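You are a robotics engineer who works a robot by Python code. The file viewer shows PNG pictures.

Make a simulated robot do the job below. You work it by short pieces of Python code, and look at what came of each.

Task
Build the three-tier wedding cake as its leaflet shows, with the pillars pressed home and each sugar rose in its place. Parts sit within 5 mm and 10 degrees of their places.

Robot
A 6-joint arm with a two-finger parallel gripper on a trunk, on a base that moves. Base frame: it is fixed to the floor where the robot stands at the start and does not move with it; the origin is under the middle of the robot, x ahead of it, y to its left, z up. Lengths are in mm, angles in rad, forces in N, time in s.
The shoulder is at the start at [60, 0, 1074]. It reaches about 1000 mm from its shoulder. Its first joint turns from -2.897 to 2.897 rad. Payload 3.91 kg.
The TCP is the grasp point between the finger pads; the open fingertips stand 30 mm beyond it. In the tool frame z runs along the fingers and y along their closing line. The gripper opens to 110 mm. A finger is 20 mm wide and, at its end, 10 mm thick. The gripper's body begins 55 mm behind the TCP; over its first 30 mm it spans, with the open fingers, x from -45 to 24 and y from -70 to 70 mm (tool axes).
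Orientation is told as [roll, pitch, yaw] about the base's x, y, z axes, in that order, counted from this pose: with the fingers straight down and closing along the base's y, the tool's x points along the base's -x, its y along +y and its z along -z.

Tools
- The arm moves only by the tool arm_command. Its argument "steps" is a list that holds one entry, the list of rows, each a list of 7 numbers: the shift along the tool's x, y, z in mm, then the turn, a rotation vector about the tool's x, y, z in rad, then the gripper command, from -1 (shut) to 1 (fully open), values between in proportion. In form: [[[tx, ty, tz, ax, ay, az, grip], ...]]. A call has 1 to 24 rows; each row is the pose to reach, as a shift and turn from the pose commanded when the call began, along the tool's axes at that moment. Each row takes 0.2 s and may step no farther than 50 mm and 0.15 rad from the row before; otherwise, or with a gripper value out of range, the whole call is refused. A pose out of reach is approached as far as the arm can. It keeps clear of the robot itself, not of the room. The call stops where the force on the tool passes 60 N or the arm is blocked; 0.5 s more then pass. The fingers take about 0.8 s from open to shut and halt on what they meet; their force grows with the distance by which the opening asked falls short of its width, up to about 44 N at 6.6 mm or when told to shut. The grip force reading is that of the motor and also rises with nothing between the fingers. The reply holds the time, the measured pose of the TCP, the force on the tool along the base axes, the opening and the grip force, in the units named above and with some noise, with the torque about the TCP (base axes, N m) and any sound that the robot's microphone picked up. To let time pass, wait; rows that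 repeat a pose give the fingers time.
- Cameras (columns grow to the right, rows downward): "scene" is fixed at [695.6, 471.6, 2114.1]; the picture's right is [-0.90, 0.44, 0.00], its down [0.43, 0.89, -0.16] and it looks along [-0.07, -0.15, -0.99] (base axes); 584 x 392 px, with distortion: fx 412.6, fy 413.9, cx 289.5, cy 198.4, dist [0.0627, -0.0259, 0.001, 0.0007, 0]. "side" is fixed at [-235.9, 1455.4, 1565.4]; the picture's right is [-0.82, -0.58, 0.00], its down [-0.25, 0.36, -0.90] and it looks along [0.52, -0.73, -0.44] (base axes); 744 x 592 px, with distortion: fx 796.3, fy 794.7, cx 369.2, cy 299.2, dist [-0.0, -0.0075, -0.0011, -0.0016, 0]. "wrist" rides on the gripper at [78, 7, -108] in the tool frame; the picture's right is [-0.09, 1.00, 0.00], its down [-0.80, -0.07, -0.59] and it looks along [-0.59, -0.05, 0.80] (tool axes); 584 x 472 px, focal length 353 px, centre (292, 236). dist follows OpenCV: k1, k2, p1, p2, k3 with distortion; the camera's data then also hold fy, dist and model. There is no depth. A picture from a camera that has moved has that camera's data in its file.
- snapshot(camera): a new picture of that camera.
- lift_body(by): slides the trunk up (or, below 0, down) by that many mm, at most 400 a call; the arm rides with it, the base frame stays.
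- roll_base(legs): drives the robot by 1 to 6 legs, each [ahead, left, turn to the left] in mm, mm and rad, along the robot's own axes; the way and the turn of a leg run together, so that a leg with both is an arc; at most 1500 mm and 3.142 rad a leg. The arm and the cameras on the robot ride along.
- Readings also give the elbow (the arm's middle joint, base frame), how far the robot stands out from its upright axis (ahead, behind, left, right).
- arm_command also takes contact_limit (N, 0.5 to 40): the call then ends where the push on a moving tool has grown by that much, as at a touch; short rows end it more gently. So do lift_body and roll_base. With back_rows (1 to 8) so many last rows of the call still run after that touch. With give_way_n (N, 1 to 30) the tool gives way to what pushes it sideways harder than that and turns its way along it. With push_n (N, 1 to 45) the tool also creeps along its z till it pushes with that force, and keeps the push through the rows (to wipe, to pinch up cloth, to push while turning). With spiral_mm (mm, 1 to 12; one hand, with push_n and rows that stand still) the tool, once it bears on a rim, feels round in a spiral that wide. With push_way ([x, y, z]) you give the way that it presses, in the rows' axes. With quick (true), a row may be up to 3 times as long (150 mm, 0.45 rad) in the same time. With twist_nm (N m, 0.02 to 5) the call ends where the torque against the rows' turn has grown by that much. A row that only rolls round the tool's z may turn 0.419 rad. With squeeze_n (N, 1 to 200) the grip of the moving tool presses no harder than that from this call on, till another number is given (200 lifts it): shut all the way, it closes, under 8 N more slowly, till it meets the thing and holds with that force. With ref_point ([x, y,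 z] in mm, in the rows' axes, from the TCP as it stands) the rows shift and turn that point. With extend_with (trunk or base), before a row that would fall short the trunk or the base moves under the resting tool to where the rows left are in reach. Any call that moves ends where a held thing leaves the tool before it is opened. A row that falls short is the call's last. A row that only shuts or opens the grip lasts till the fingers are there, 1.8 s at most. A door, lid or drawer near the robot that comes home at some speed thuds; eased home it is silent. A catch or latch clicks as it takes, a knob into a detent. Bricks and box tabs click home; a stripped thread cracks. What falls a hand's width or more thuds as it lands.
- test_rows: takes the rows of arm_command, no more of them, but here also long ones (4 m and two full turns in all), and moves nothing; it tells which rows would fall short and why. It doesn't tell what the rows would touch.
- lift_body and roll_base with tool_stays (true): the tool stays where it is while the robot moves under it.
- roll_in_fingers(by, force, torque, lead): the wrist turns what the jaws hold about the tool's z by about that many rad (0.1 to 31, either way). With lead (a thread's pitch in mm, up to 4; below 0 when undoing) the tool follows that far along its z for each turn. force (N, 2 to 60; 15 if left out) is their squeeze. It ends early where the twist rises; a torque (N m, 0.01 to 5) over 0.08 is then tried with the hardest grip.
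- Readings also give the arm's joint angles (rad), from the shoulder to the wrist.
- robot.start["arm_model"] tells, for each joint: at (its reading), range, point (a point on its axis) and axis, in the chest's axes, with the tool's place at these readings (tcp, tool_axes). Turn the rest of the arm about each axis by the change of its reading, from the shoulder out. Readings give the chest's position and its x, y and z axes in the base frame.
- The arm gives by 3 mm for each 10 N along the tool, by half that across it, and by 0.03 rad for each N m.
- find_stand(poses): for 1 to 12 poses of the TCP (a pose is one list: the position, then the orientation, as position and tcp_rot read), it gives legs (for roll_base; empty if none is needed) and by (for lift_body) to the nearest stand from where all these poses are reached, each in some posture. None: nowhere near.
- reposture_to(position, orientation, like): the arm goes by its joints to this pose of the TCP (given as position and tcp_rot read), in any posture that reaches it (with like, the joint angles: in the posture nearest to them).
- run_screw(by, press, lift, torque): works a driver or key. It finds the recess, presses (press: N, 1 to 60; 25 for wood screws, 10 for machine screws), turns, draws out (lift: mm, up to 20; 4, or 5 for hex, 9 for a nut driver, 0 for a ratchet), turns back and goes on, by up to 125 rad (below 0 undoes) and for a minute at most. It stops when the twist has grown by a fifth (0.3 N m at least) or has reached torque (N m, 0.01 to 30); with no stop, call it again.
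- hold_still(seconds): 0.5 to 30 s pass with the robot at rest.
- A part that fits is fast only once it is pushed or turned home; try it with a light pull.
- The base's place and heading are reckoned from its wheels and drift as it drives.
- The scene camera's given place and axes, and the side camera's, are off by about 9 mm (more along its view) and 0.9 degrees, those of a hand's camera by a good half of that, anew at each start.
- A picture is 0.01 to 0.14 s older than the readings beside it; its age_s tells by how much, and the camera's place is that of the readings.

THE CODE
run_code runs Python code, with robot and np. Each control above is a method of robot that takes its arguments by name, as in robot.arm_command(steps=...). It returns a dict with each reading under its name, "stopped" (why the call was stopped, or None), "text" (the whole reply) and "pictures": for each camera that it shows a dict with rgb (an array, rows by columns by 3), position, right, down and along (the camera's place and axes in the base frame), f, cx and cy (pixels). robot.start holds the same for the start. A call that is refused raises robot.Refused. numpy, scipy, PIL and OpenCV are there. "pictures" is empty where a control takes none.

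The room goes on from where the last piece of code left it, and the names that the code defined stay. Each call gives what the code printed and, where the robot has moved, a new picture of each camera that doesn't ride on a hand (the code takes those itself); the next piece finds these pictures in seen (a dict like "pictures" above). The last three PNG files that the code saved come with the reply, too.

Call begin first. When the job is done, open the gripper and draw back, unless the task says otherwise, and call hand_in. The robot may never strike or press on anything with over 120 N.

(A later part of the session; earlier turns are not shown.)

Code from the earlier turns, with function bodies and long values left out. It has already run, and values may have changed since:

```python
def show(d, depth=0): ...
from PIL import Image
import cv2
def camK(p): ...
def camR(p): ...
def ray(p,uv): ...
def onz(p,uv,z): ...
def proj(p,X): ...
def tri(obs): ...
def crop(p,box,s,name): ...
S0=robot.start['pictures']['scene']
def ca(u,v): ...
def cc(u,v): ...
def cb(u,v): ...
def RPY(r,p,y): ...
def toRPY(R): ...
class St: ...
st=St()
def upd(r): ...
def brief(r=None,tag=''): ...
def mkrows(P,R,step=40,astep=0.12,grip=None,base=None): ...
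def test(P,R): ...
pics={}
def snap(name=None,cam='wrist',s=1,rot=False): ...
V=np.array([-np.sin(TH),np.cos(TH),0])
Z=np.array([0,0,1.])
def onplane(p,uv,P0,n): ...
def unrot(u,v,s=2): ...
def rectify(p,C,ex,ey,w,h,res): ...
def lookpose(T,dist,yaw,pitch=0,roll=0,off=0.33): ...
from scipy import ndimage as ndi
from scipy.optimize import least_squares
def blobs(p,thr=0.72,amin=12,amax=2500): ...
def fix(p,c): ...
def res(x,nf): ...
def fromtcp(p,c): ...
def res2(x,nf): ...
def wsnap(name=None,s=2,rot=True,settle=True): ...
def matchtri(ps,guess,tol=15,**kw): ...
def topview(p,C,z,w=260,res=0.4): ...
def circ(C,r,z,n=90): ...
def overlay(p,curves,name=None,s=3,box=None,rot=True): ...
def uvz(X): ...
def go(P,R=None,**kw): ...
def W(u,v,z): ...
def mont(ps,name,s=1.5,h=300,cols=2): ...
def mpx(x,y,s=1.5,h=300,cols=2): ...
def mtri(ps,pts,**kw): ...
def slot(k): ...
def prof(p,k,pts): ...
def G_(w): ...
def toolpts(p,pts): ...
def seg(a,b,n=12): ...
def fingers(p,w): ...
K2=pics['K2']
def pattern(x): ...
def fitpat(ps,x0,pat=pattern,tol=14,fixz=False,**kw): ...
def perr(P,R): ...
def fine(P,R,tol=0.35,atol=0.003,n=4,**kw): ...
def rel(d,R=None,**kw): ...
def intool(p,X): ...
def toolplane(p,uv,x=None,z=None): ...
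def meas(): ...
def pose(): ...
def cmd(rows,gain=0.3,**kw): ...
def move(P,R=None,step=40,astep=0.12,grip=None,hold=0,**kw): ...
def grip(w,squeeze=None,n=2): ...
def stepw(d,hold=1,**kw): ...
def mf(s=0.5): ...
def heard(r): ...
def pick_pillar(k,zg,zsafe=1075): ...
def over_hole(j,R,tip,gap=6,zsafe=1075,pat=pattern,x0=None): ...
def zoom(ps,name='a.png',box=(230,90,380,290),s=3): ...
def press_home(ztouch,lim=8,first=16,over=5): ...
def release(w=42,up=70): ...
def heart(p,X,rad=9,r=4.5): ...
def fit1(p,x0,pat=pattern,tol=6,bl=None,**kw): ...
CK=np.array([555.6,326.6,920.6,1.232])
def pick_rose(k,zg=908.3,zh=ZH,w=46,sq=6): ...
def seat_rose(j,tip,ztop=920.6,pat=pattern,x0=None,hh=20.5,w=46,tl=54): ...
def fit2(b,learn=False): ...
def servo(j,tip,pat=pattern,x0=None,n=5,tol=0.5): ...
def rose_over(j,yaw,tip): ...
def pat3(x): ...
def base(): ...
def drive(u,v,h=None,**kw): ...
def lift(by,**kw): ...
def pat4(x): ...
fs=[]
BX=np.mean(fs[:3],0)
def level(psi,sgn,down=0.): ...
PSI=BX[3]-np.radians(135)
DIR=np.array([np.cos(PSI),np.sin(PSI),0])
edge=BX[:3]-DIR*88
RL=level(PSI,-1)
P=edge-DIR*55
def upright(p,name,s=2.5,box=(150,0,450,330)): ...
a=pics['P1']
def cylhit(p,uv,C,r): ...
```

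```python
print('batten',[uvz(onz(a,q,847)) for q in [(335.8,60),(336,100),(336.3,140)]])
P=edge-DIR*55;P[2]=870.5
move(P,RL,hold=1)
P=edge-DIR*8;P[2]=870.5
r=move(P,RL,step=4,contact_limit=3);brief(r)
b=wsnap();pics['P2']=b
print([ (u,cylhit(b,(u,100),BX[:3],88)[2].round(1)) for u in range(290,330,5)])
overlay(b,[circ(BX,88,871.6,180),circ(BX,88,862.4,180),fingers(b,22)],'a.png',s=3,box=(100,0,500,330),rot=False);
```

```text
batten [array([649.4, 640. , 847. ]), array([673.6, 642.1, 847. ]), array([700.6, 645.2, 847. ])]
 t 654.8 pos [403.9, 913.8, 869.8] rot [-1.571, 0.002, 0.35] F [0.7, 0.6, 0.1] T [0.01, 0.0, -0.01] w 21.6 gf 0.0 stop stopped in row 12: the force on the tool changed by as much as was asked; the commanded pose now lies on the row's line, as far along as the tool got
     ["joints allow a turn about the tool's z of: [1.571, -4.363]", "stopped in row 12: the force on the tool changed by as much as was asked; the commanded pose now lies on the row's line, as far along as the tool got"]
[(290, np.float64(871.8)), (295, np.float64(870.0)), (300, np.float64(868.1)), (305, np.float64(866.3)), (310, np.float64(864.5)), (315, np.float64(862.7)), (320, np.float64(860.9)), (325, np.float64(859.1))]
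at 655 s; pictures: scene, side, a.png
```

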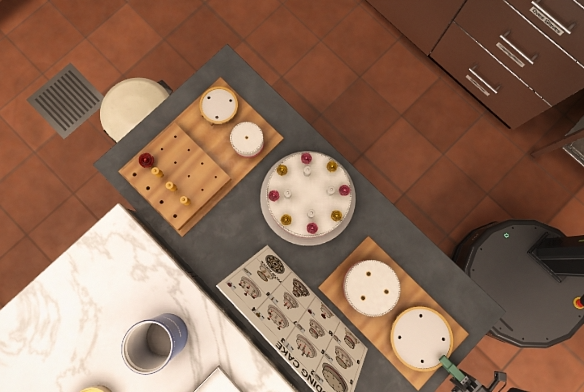

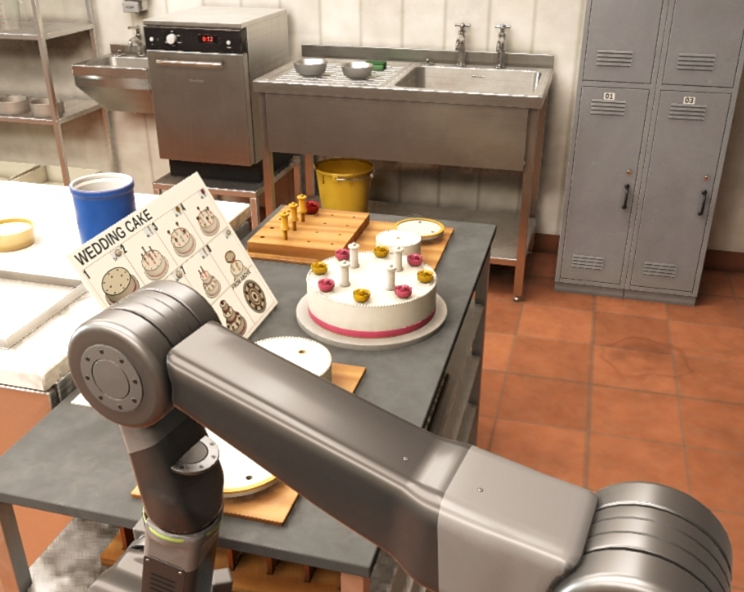

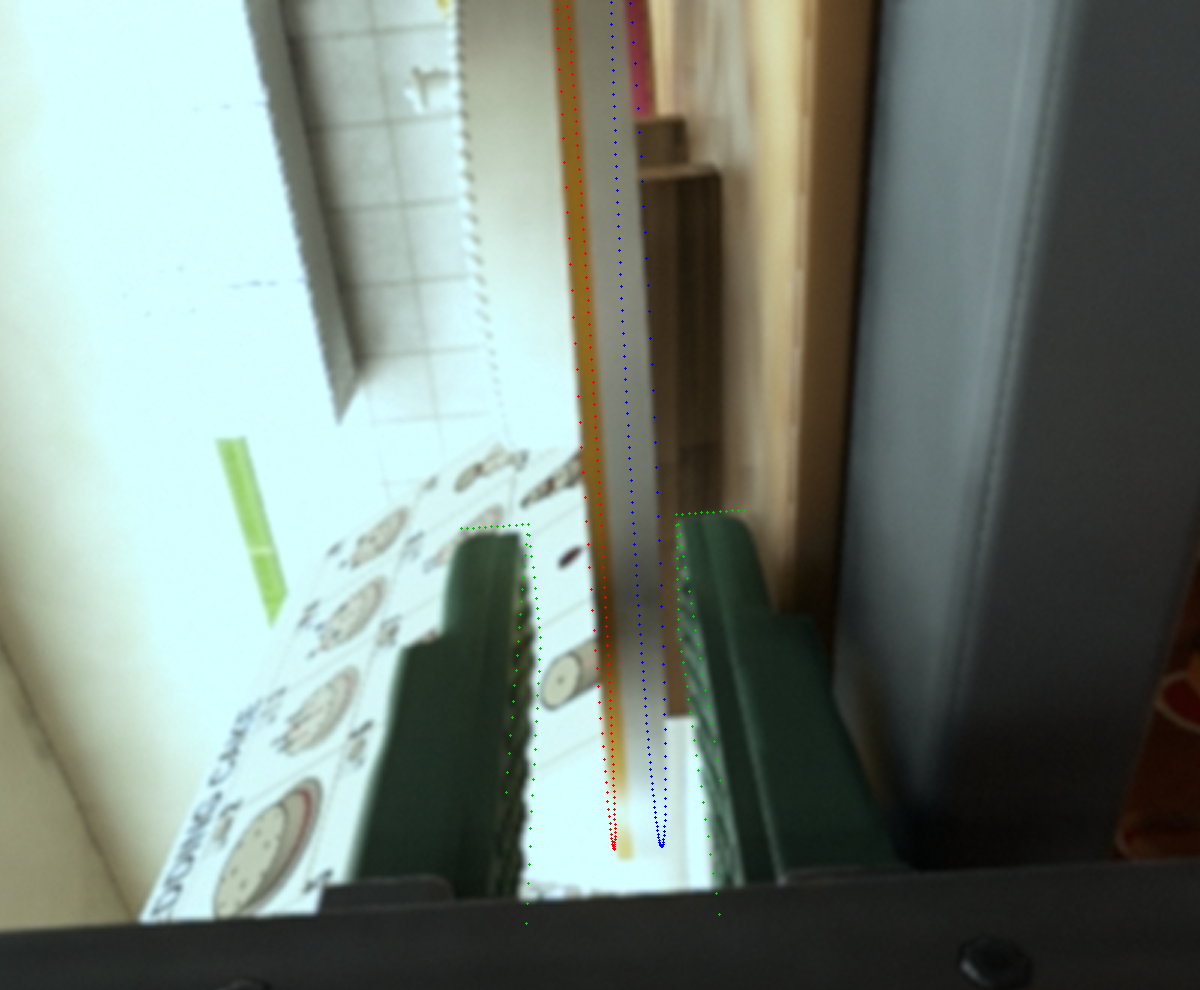

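```python
P=pose()[0]-DIR*1.0;P[2]=870;move(P,RL,hold=1)
print(mf())
r=grip(16,squeeze=20);print(r['gripper_width'],mf())
P[2]=868.2;move(P,RL,hold=1);print(mf())
r=grip(12.5);print(r['gripper_width'],mf())
P[2]=867.2;move(P,RL,hold=1);F0=mf(1.0);T0=np.array(st.r['wrist_torque']);print(F0)
r=grip(0,squeeze=42,n=4);brief(r);print(mf())
c=wsnap();pics['P3']=c
PLATE_IN=intool(c,np.r_[BX[:2],862.4]);print('plate bottom centre in tool',PLATE_IN,toRPY(c['tcp'][1]))
r=rel([0,0,15],step=3,contact_limit=10);brief(r);print(mf(1.5),st.r['wrist_torque'],T0)
d=wsnap();pics['P4']=d
Image.fromarray(np.hstack([cv2.resize(p['rgb'][0:320,220:400],None,fx=3,fy=3,interpolation=cv2.INTER_CUBIC) for p in (b,c,d)])).save('a.png')
```

```text
[ 0.04 -0.2  -0.08]
20.7 [-0.31 -0.19 -0.61]
[-0.27  0.03  0.04]
13.1 [-0.01  0.41  0.22]
[-0.11  0.12  0.16]
 t 664.2 pos [402.8, 915.2, 866.4] rot [-1.564, 0.0, 0.35] F [0.1, 0.2, -0.6] T [0.11, 0.02, 0.0] w 8.7 gf 44.2 stop None
     ['mean force: [0.08, -0.12, -0.01]', "joints allow a turn about the tool's z of: [1.571, -4.363]"]
[-0.26 -0.23 -0.18]
plate bottom centre in tool [ 0.32844538  4.56733664 97.7255304 ] [-1.57025743e+00  2.09994195e-07  3.50220653e-01]
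 t 666.7 pos [404.7, 915.6, 881.7] rot [-1.564, 0.0, 0.35] F [0.1, 0.2, -1.3] T [0.2, 0.07, 0.0] w 8.6 gf 43.8 stop None
     ["joints allow a turn about the tool's z of: [1.571, -4.363]"]
[ 0.06 -0.09 -1.37] [0.13, 0.04, -0.02] [-0.01  0.05 -0.01]
at 669 s; pictures: scene, side, a.png
```

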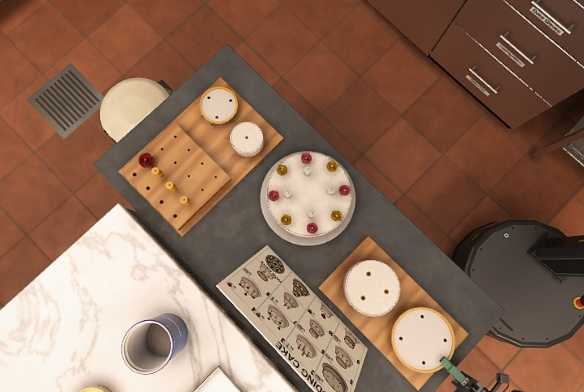

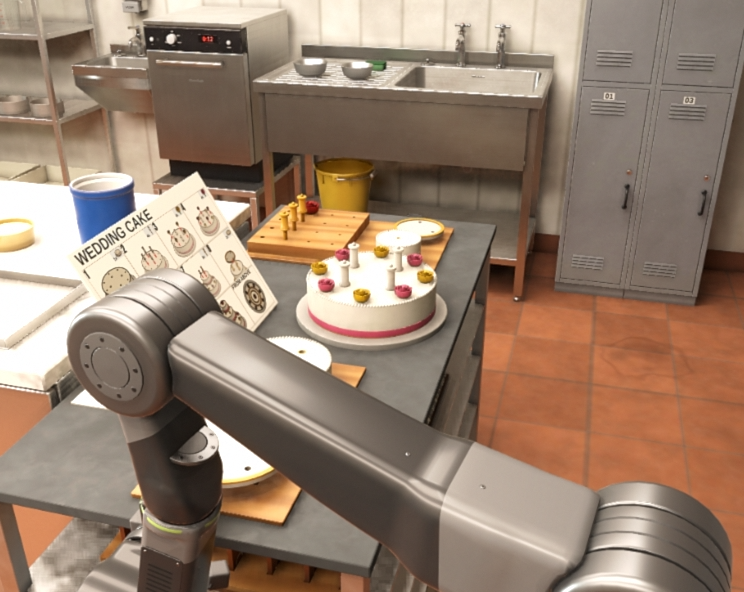

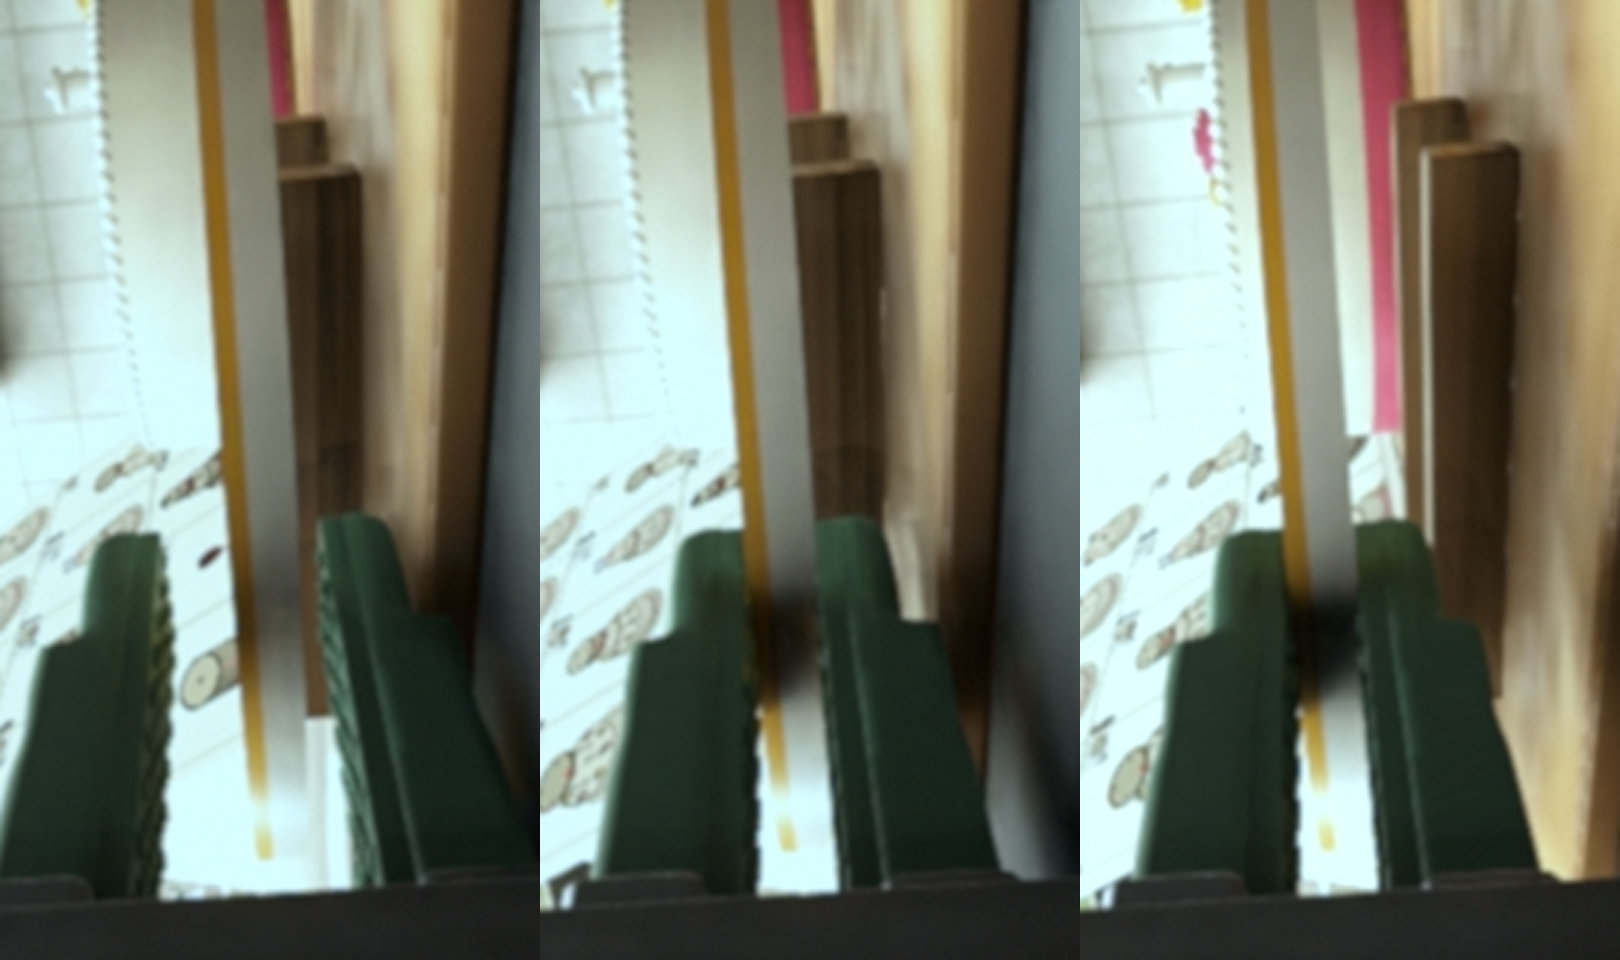

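```python
P=pose()[0];brief(go(np.r_[P[:2],1100],RL,step=20))
drive(20,400)
brief();print(st.r['joint angles'])
drive(0,-170)
brief();e=wsnap()
Image.fromarray(np.hstack([cv2.resize(p['rgb'][0:320,220:400],None,fx=3,fy=3,interpolation=cv2.INTER_CUBIC) for p in (d,e)])).save('a.png')
```

```text
t 671.3 pos [404.8, 914.0, 1102.4] rot [-1.571, 0.002, 0.35] F [0.1, -0.3, -2.1] T [0.17, 0.04, 0.0] w 8.6 gf 44.4 stop None
     ["joints allow a turn about the tool's z of: [1.92, -4.014]"]
base [ 29.3 396.2   0. ] 0.374 None []
 t 674.7 pos [525.7, 345.3, 1102.1] rot [-1.571, 0.002, 0.373] F [0.5, -1.0, -0.6] T [0.1, 0.06, -0.02] w 8.6 gf 43.6 stop None
[0.145, 0.955, 0.0, 1.667, -1.693, 1.501, 1.054]
base [   6.6 -159.9    0. ] 0.387 None []
 t 678.0 pos [689.0, -187.5, 1102.2] rot [-1.571, 0.001, 0.379] F [-0.1, 0.7, -2.0] T [0.12, 0.06, 0.02] w 8.6 gf 44.4 stop None
at 679 s; pictures: scene, side, a.png
```

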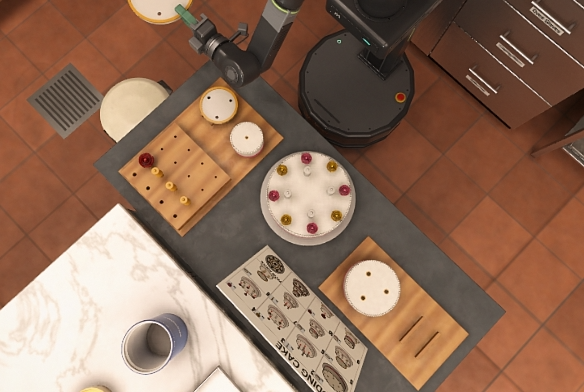

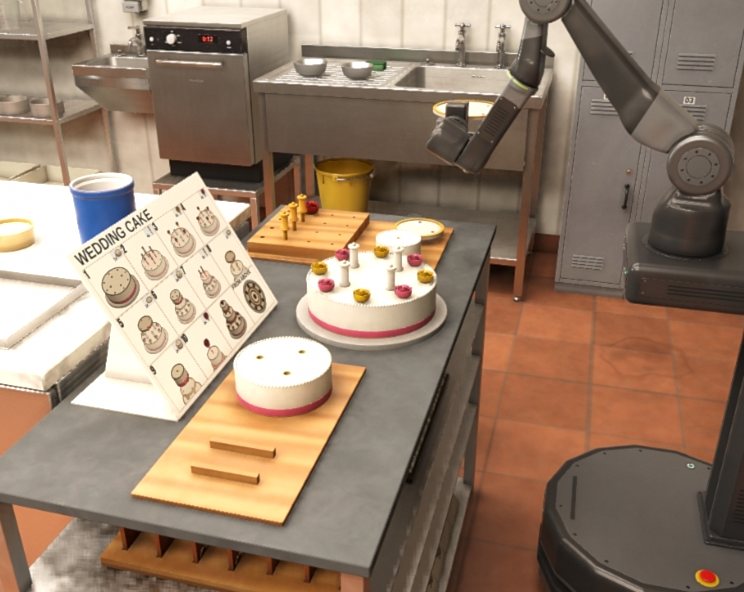

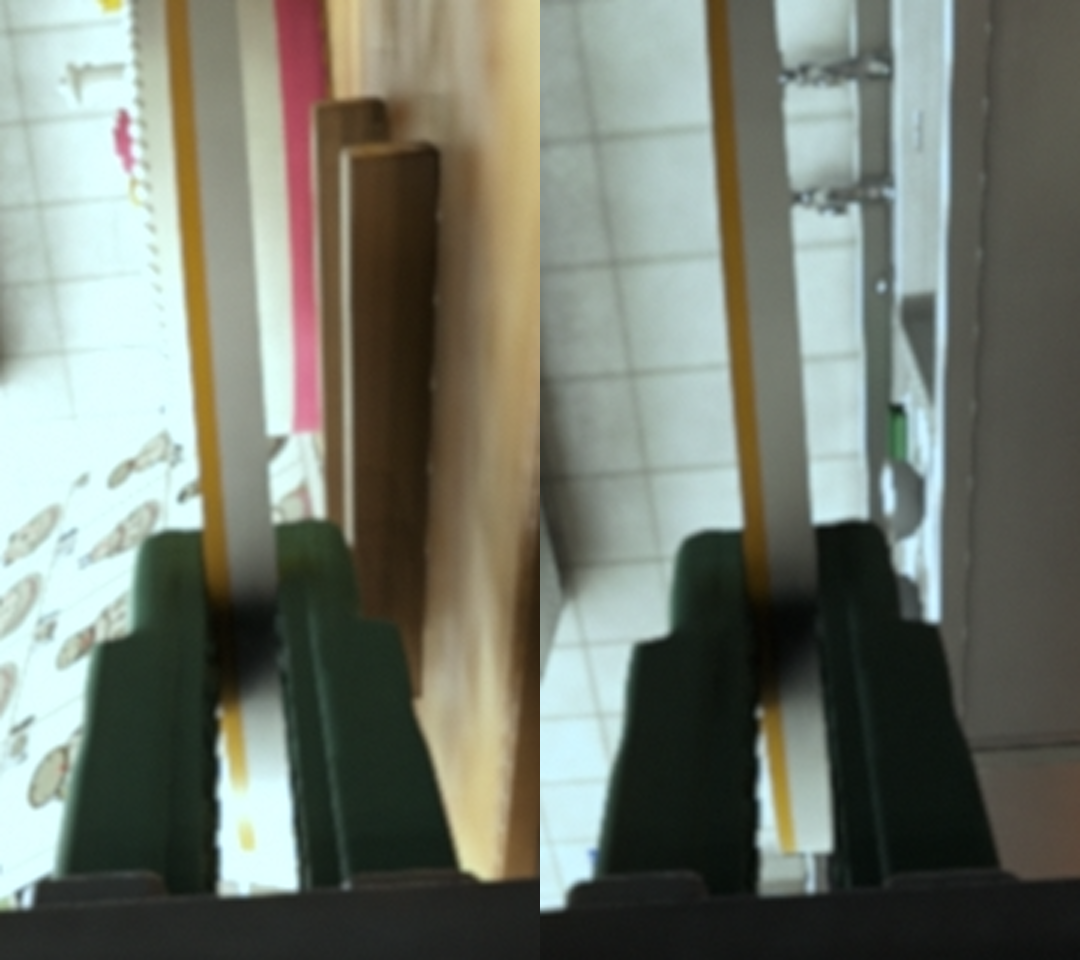

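```python
def savg(cam='scene',n=4):
    ims=[]
    for i in range(n):
        p=robot.snapshot(camera=cam)['pictures'][cam];ims.append(p['rgb'].astype(float))
    p=dict(p);p['rgb']=np.mean(ims,0);return p
def dark(p,X,rad=3.5,ch=2,it=4):
    uv=proj(p,X)[0];im=p['rgb'][...,ch].astype(float)
    yy,xx=np.mgrid[:im.shape[0],:im.shape[1]]
    for k in range(it):
        d=np.hypot(xx-uv[0],yy-uv[1]);bg=np.median(im[(d>rad)&(d<rad+1.5)])
        w=np.clip(bg-im-0.06*bg,0,None)*np.clip(rad+.5-d,0,1)
        uv=np.array([(w*xx).sum(),(w*yy).sum()])/w.sum()
    return uv,w.sum()
def fitpts(p,uvs,x0,pat):
    def f(y): return (proj(p,pat(np.array([y[0],y[1],x0[2],y[2]])))-uvs).ravel()
    s=least_squares(f,[x0[0],x0[1],x0[3]]);return np.array([s.x[0],s.x[1],x0[2],s.x[2]]),np.sqrt(np.mean(s.fun**2))
cS=onz(S0,(308.7,193.5),927);x0=np.r_[cS,np.radians(68.5)]
for z in (920,927,934):
    x0=np.r_[onz(S0,(308.7,193.5),z),np.radians(68.5)]
    uvs=np.array([dark(S0,X)[0] for X in pattern(x0)]);x,e=fitpts(S0,uvs,x0,pattern);print(x,np.degrees(x[3]),e)
SA=savg();SD0=savg('side')
x0=np.r_[onz(S0,(308.7,193.5),927),np.radians(68.5)];UVH=np.array([dark(S0,X)[0] for X in pattern(x0)])
PS=CK[3]-np.pi/4
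R=level(PS,-1);P=np.r_[CK[:2],1040]-R[:,2]*97.5
mid_=W(620,-150,1100);Rm=level(-0.35,-1)
print(test(mid_,Rm));go(mid_,Rm,astep=0.08,step=30)
print(test(np.r_[P[:2],1100],R));go(np.r_[P[:2],1100],R,astep=0.08,step=30);print(st.r['joint angles'])
go(P,R,step=20);brief();e=wsnap('P5',rot=False)
```

```text
[551.71184986 302.97349517 920.           1.19402319] 68.41248944742097 0.07262530676029835
[552.54892672 303.94634398 927.           1.19402323] 68.41249198005815 0.09628184482805878
[553.38594149 304.9190439  934.           1.19402328] 68.41249463459388 0.21723421156784728
every row is in reach
every row is in reach
[-0.553, 0.81, 0.0, 2.051, -2.634, 1.325, 1.429]
 t 685.7 pos [468.2, 284.7, 1039.6] rot [-1.571, 0.002, 2.017] F [0.9, 0.1, -1.8] T [-0.04, 0.15, 0.02] w 8.6 gf 43.9 stop None
     ["joints allow a turn about the tool's z of: [1.396, -4.363]"]
at 686 s; pictures: scene, side, P5.png
```

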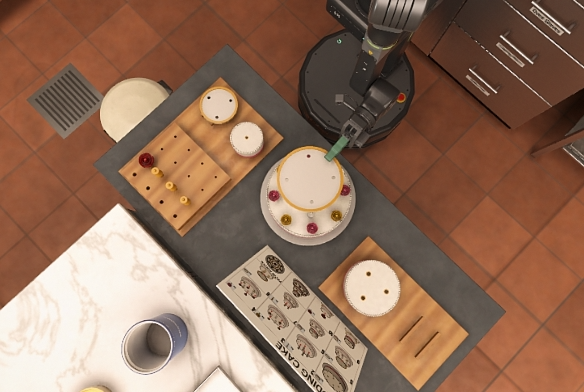

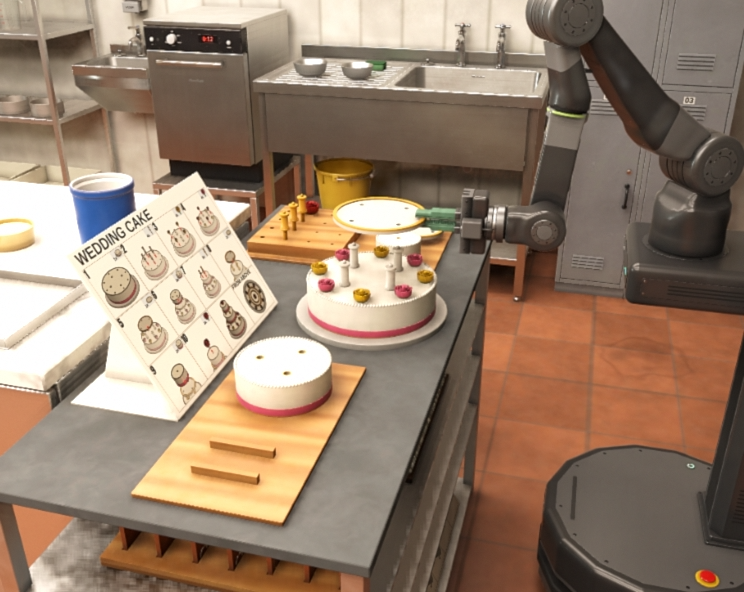

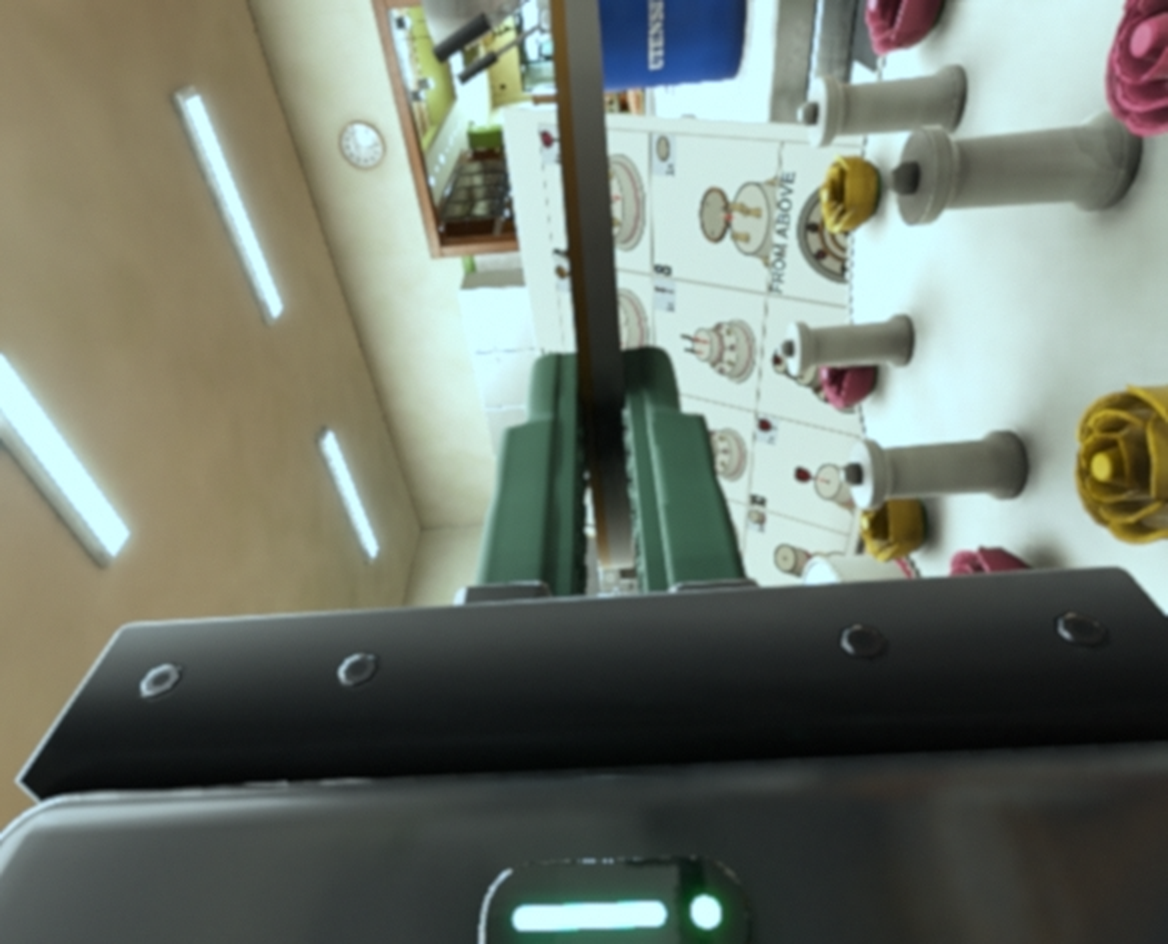

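```python
CS,_=fitpts(S0,UVH,np.r_[551.7,303,920.3,1.194],pattern)
def pinsfit(p,uvs,x0,zt=50.5):
    def f(y):
        Q=proj(p,pat4(y)+Z*zt);return np.concatenate([Q[np.linalg.norm(Q-q,axis=1).argmin()]-q for q in uvs])
    s=least_squares(f,x0);return s.x,np.abs(s.fun).max()
uvs=(np.array([(801,113),(894,178),(784,348),(848,472)])+.5)/2-.5
x,e_=pinsfit(e,uvs,CK);print('wrist cake',x,np.degrees(x[3]),e_)
PL=np.array([0.3,4.6,97.0])
def plate_now(): P,R=pose();return P+R@PL
print('plate-cake (wrist)',(plate_now()-x[:3]).round(1),np.degrees(PS+np.pi/4-x[3]))
def samp(img,uv): return ndi.map_coordinates(img,[uv[:,1],uv[:,0]],order=3,mode='nearest')
def ringfit(p,c0,z,r=84.2,skip=None,search=12):
    im=p['rgb'].astype(float);g=cv2.GaussianBlur((im[...,0]+im[...,1])/2-im[...,2],(0,0),0.5)
    c=np.array(c0[:2],float)
    for it,sr in enumerate((search,6,5)):
        pts=[]
        for a in np.radians(np.arange(0,360,4)):
            if skip is not None and abs((a-skip+np.pi)%(2*np.pi)-np.pi)<0.25: continue
            rr=np.linspace(r-sr,r+sr,41);X=np.c_[c[0]+rr*np.cos(a),c[1]+rr*np.sin(a),np.full(41,z)]
            v=samp(g,proj(p,X));w=np.clip(v-(v.max()*0.6+v.min()*0.4),0,None)
            if v.max()-v.min()>25: pts.append((w@X[:,:2])/w.sum())
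        pts=np.array(pts)
        s=least_squares(lambda y:np.linalg.norm(pts-y[:2],axis=1)-y[2],np.r_[c,r],loss='cauchy',f_scale=0.4);c=s.x[:2]
    return s.x,len(pts),np.median(np.abs(s.fun))
def plate_scene(zb,c0=None,show=None,ang=None):
    p=savg();c0=CS[:2] if c0 is None else c0
    y,n,m=ringfit(p,c0,zb+9,skip=PS+np.pi-0.03,search=20)
    x0=np.r_[y[:2],zb+6,CS[3] if ang is None else ang];D=[dark(p,X,rad=2.6) for X in pat4(x0)]
    xh,e=fitpts(p,np.array([q[0] for q in D]),x0,pat4)
    print('ring-cake',(y[:2]-CS[:2]).round(2),'r',y[2].round(1),n,round(m,2),'holes-cake',(xh[:2]-CS[:2]).round(2),'dang',np.degrees(xh[3]-CS[3]).round(2),round(e,2),[round(q[1]) for q in D])
    if show: 
        q=dict(p);q['rgb']=p['rgb'].astype(np.uint8);overlay(q,[circ(y,y[2],zb+9),pat4(xh)],show,s=8,box=(255,135,365,245),rot=False)
    return y,xh
y,xh=plate_scene(plate_now()[2],show='a.png')
print(test(pose()[0]-Z*72,pose()[1]))
```

```text
wrist cake [560.94924566 344.16958478 916.2792427    1.25166517] 71.7151313296938 1.851329340795587
plate-cake (wrist) [ -5.5 -18.  119. ] -1.126730969576385
ring-cake [ -6.02 -17.45] r 84.6 83 0.08 holes-cake [ -6.86 -18.68] dang -1.78 0.32 [244, 300, 1079, 111]
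every row is in reach
at 686 s; pictures: scene, side, a.png
```

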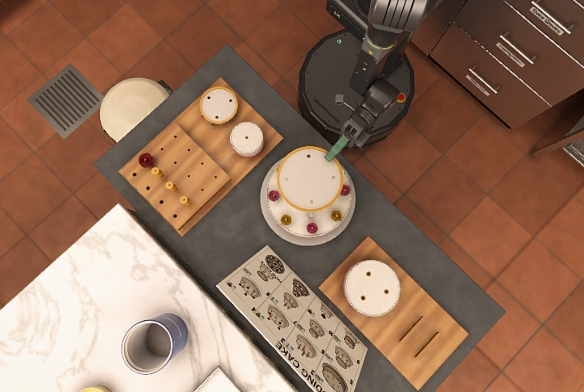

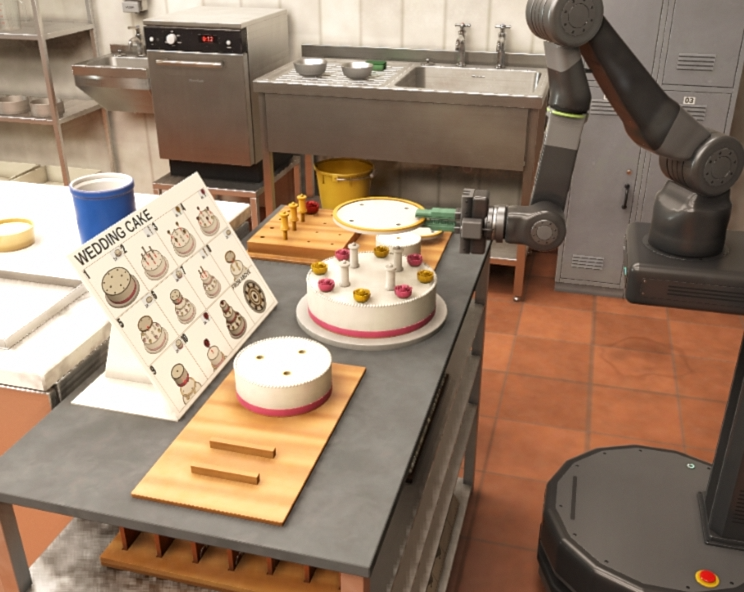

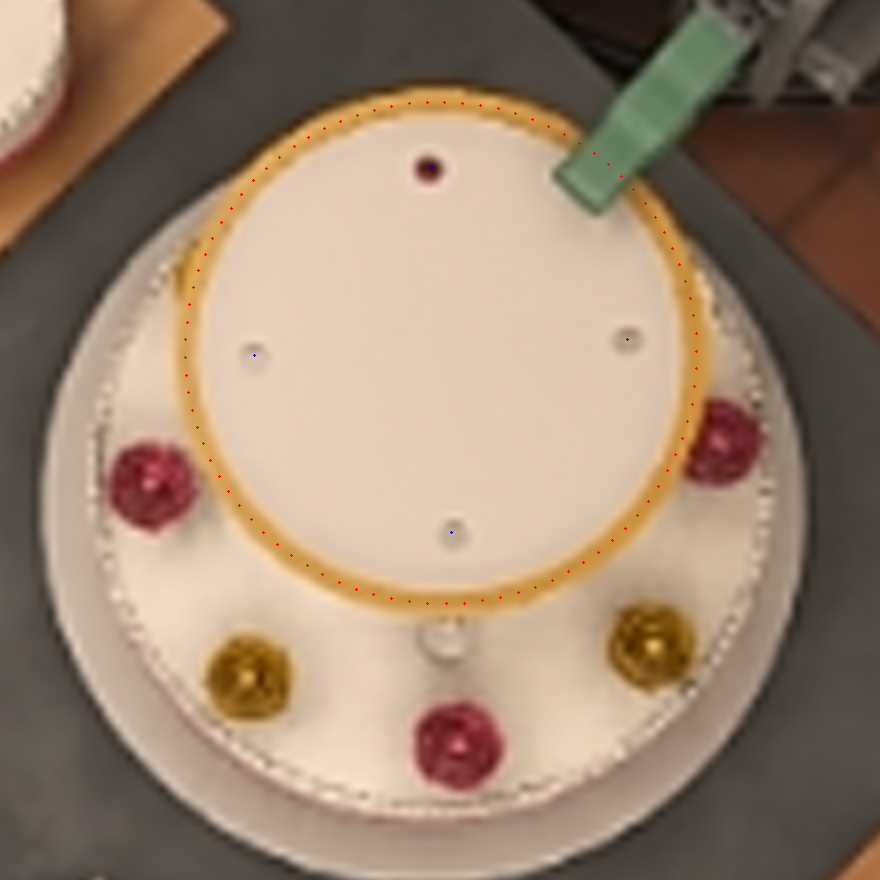

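```python
CW=x.copy()
def put_plate(C,psi,**kw):
    R=level(psi,-1);return move(np.array(C)-R@PL,R,**kw)
PS2=PS+np.radians(1.3)
put_plate(np.r_[CW[:2],1000],PS2,step=15,hold=1)
r=put_plate(np.r_[CW[:2],979],PS2,step=5,hold=1,contact_limit=3);brief(r)
e=wsnap();pics['P6']=e
y,xh=plate_scene(plate_now()[2],show='b.png')
def side_view(p,curves,name,box=(250,0,420,300),s=5):
    im=overlay(p,curves,s=s,box=box,rot=False);Image.fromarray(np.ascontiguousarray(np.rot90(im,-1))).save(name)
def pinlines(x): return np.vstack([seg(X+Z*0,X+Z*50,26) for X in pat4(x)])
def holelines(p,psi):
    P,R=p['tcp'];C=P+R@PL;return np.vstack([seg(X,X+Z*6,4) for X in pat4(np.r_[C,psi+np.pi/4])])
side_view(e,[pinlines(CW),holelines(e,PS2)],'a.png',box=(270,0,440,300))
```

```text
t 688.9 pos [474.4, 299.7, 984.2] rot [-1.57, 0.001, 2.039] F [0.7, 0.2, -1.7] T [-0.08, 0.14, 0.01] w 8.6 gf 44.0 stop None
     ["joints allow a turn about the tool's z of: [1.396, -4.538]"]
ring-cake [-0.19 -0.52] r 84.8 83 0.08 holes-cake [-0.14 -0.35] dang -0.01 0.07 [1301, 1158, 1263, 1364]
at 689 s; pictures: scene, side, b.png, a.png
```

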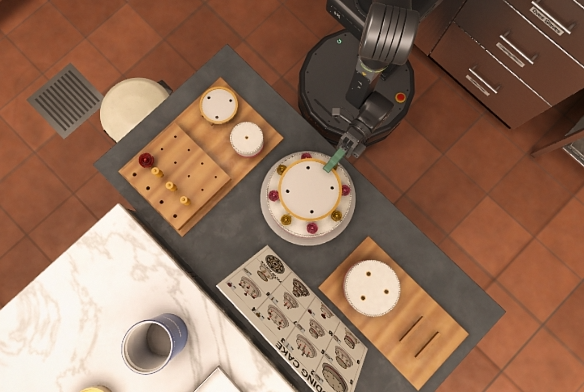

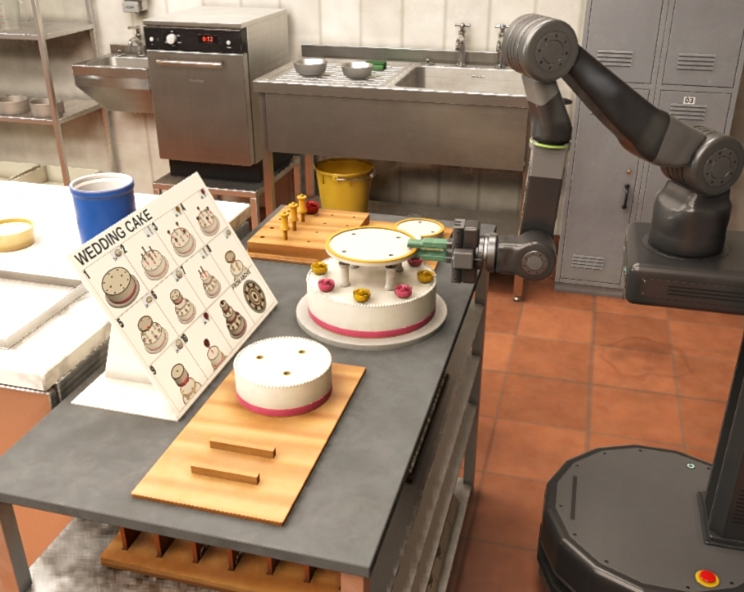

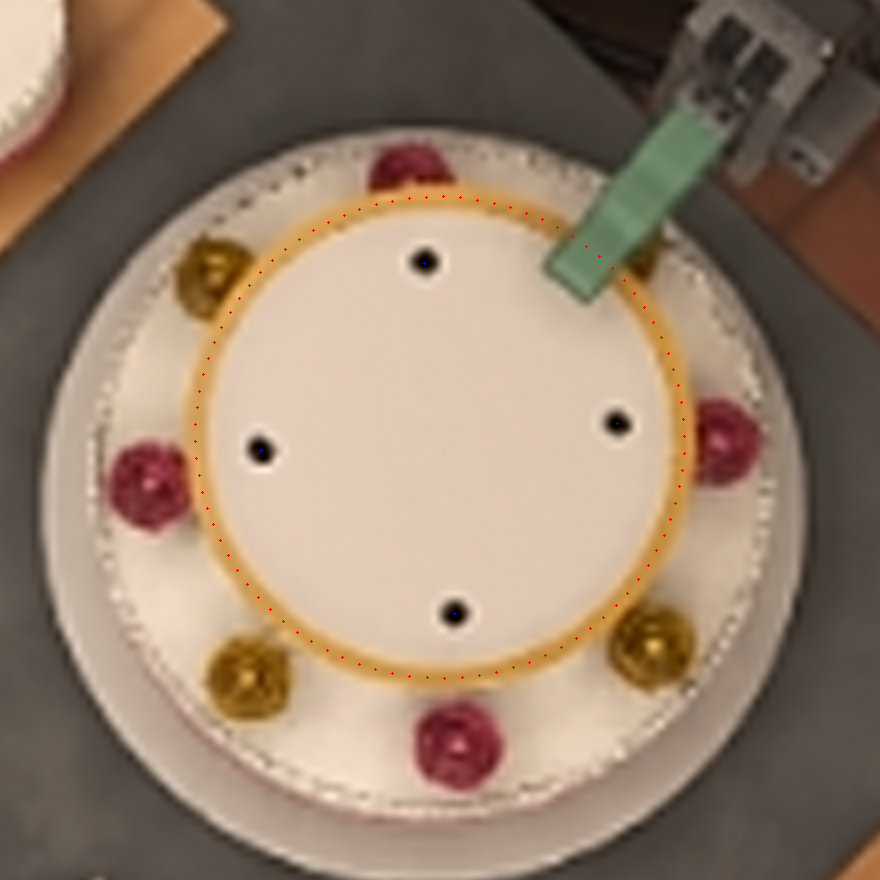

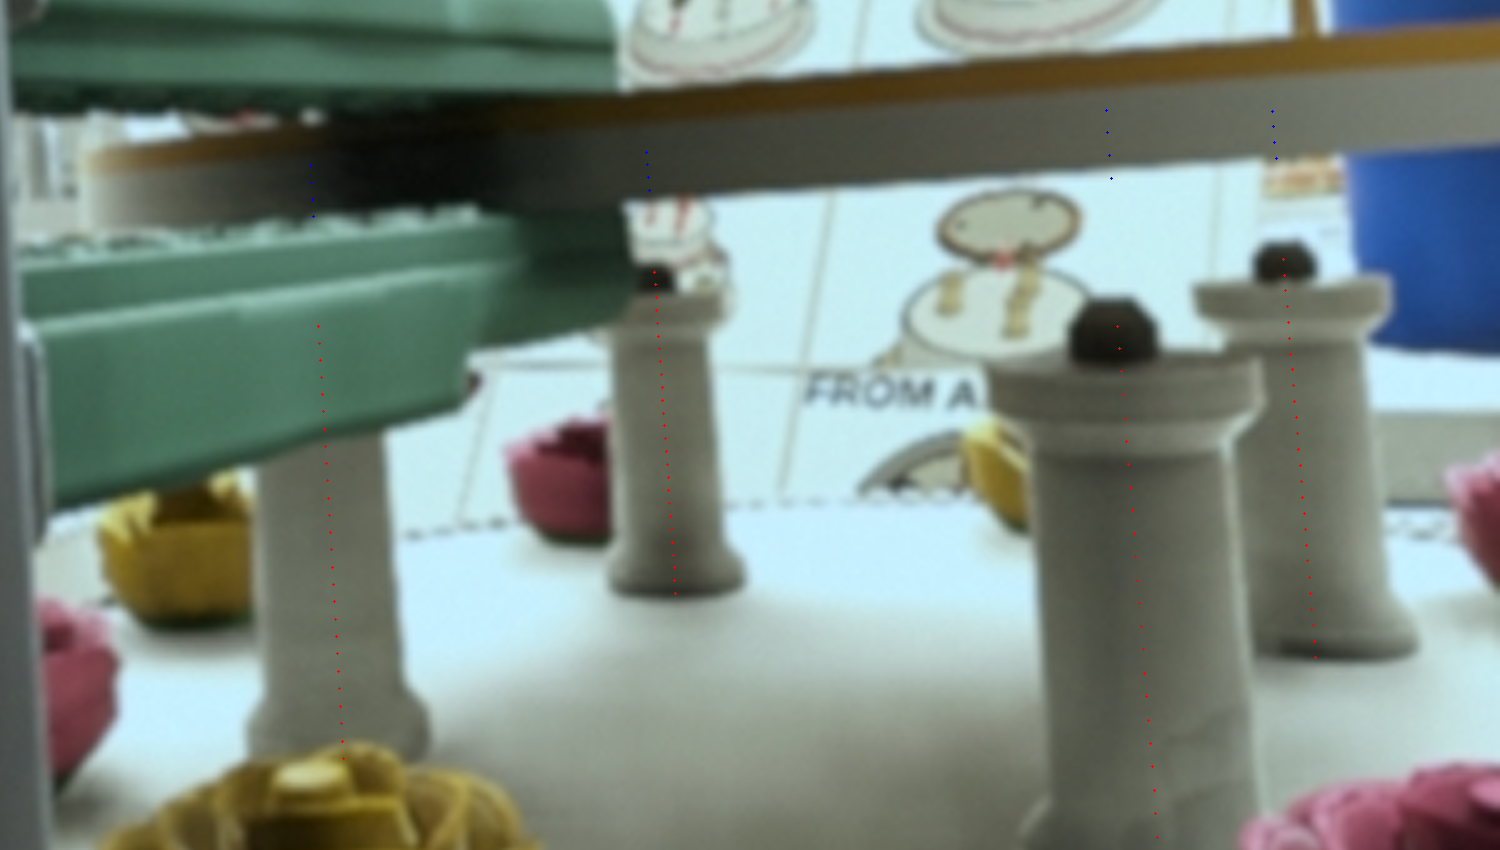

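```python
put_plate(np.r_[CW[:2]+[0.15,0.35],970],PS2,step=3,hold=1,contact_limit=3)
y,xh=plate_scene(plate_now()[2])
r=put_plate(np.r_[plate_now()[:2],957],PS2,step=1,contact_limit=3);brief(r);print(mf(),st.r['wrist_torque'],plate_now())
e=wsnap();y,xh=plate_scene(plate_now()[2],show='b.png')
side_view(e,[pinlines(CW)],'a.png',box=(270,0,440,300))
```

```text
ring-cake [0.9  0.37] r 84.7 83 0.12 holes-cake [0.81 0.36] dang -0.03 0.06 [1207, 1085, 1035, 1249]
 t 693.0 pos [475.2, 301.4, 965.9] rot [-1.573, 0.0, 2.039] F [-0.6, -0.9, 0.5] T [0.01, 0.08, -0.04] w 8.6 gf 44.4 stop stopped in row 10: the force on the tool changed by as much as was asked; the commanded pose now lies on the row's line, as far along as the tool got
     ["joints allow a turn about the tool's z of: [1.396, -4.538]", "stopped in row 10: the force on the tool changed by as much as was asked; the commanded pose now lies on the row's line, as far along as the tool got"]
[-0.43 -0.62  0.54] [0.02, 0.04, 0.0] [561.90511795 344.91130295 961.5137673 ]
ring-cake [0.44 0.6 ] r 84.8 83 0.07 holes-cake [0.37 0.65] dang 0.06 0.11 [866, 590, 676, 733]
at 694 s; pictures: scene, side, b.png, a.png
```

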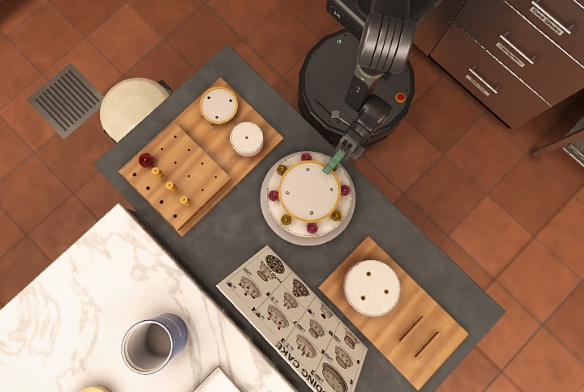

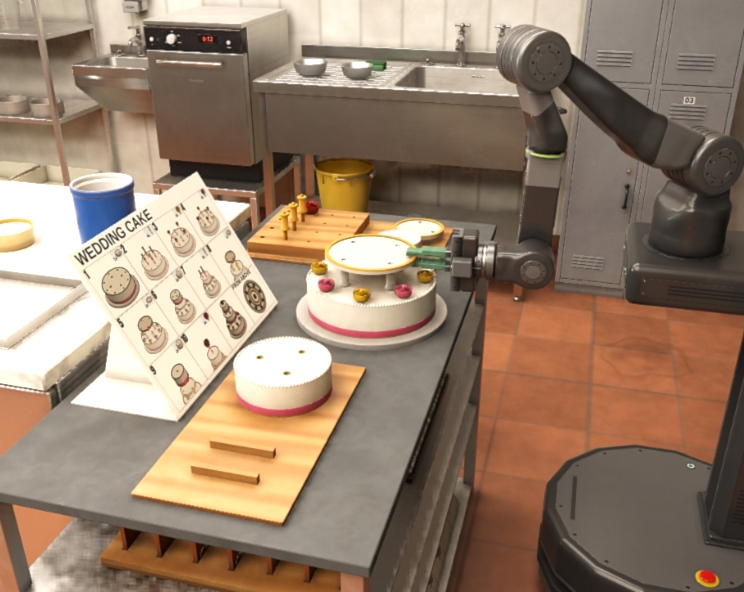

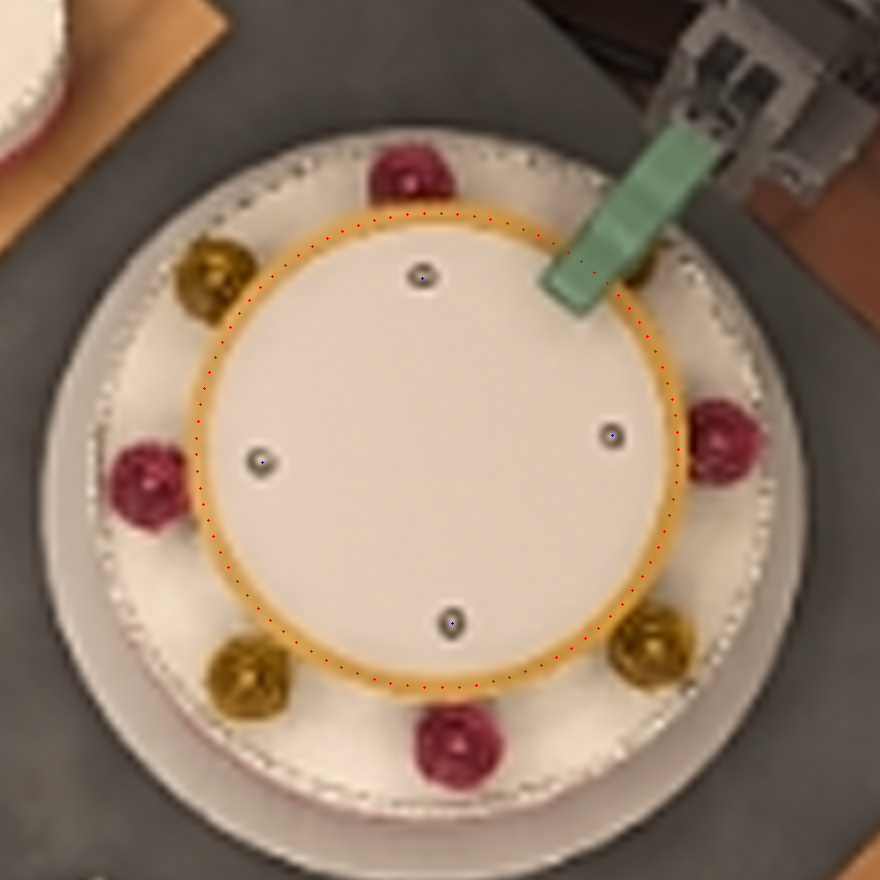

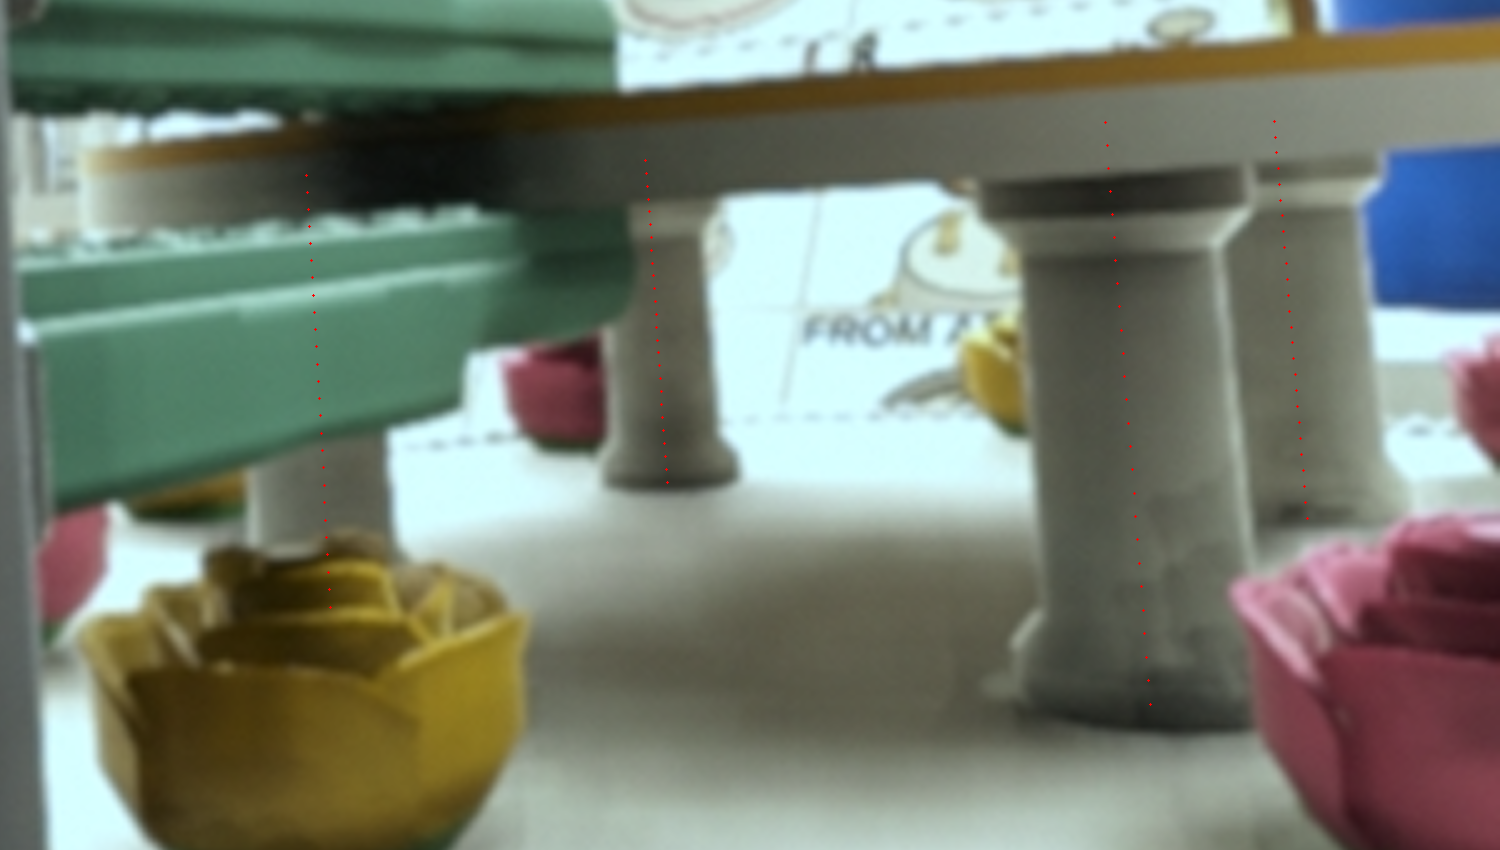

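```python
ZPB=plate_now()[2]
r=grip(17,n=4);brief(r);print(mf())
R=pose()[1]
r=rel(-R[:,2]*45,step=5,contact_limit=3);brief(r)
e=wsnap();pics['P7']=e
r=rel(-R[:,2]*25+Z*40,step=15)
y,xh=plate_scene(962,show='b.png');RING0=y.copy()
side_view(e,[pinlines(CW)],'a.png',box=(270,0,440,300))
```

```text
t 695.4 pos [475.2, 301.1, 965.7] rot [-1.571, 0.004, 2.039] F [1.0, 0.0, 0.0] T [0.0, -0.01, 0.0] w 17.4 gf 0.0 stop None
     ['mean force: [-0.1, -0.07, 0.12]', "joints allow a turn about the tool's z of: [1.396, -4.538]"]
[0.06 0.04 0.12]
 t 698.3 pos [434.7, 281.5, 966.6] rot [-1.573, 0.001, 2.041] F [-0.2, 1.5, 0.5] T [-0.03, 0.02, -0.02] w 17.4 gf 0.0 stop None
     ["joints allow a turn about the tool's z of: [1.396, -4.538]"]
ring-cake [0.67 0.81] r 84.8 83 0.08 holes-cake [0.51 0.87] dang 0.11 0.11 [839, 576, 663, 677]
at 700 s; pictures: scene, side, b.png, a.png
```

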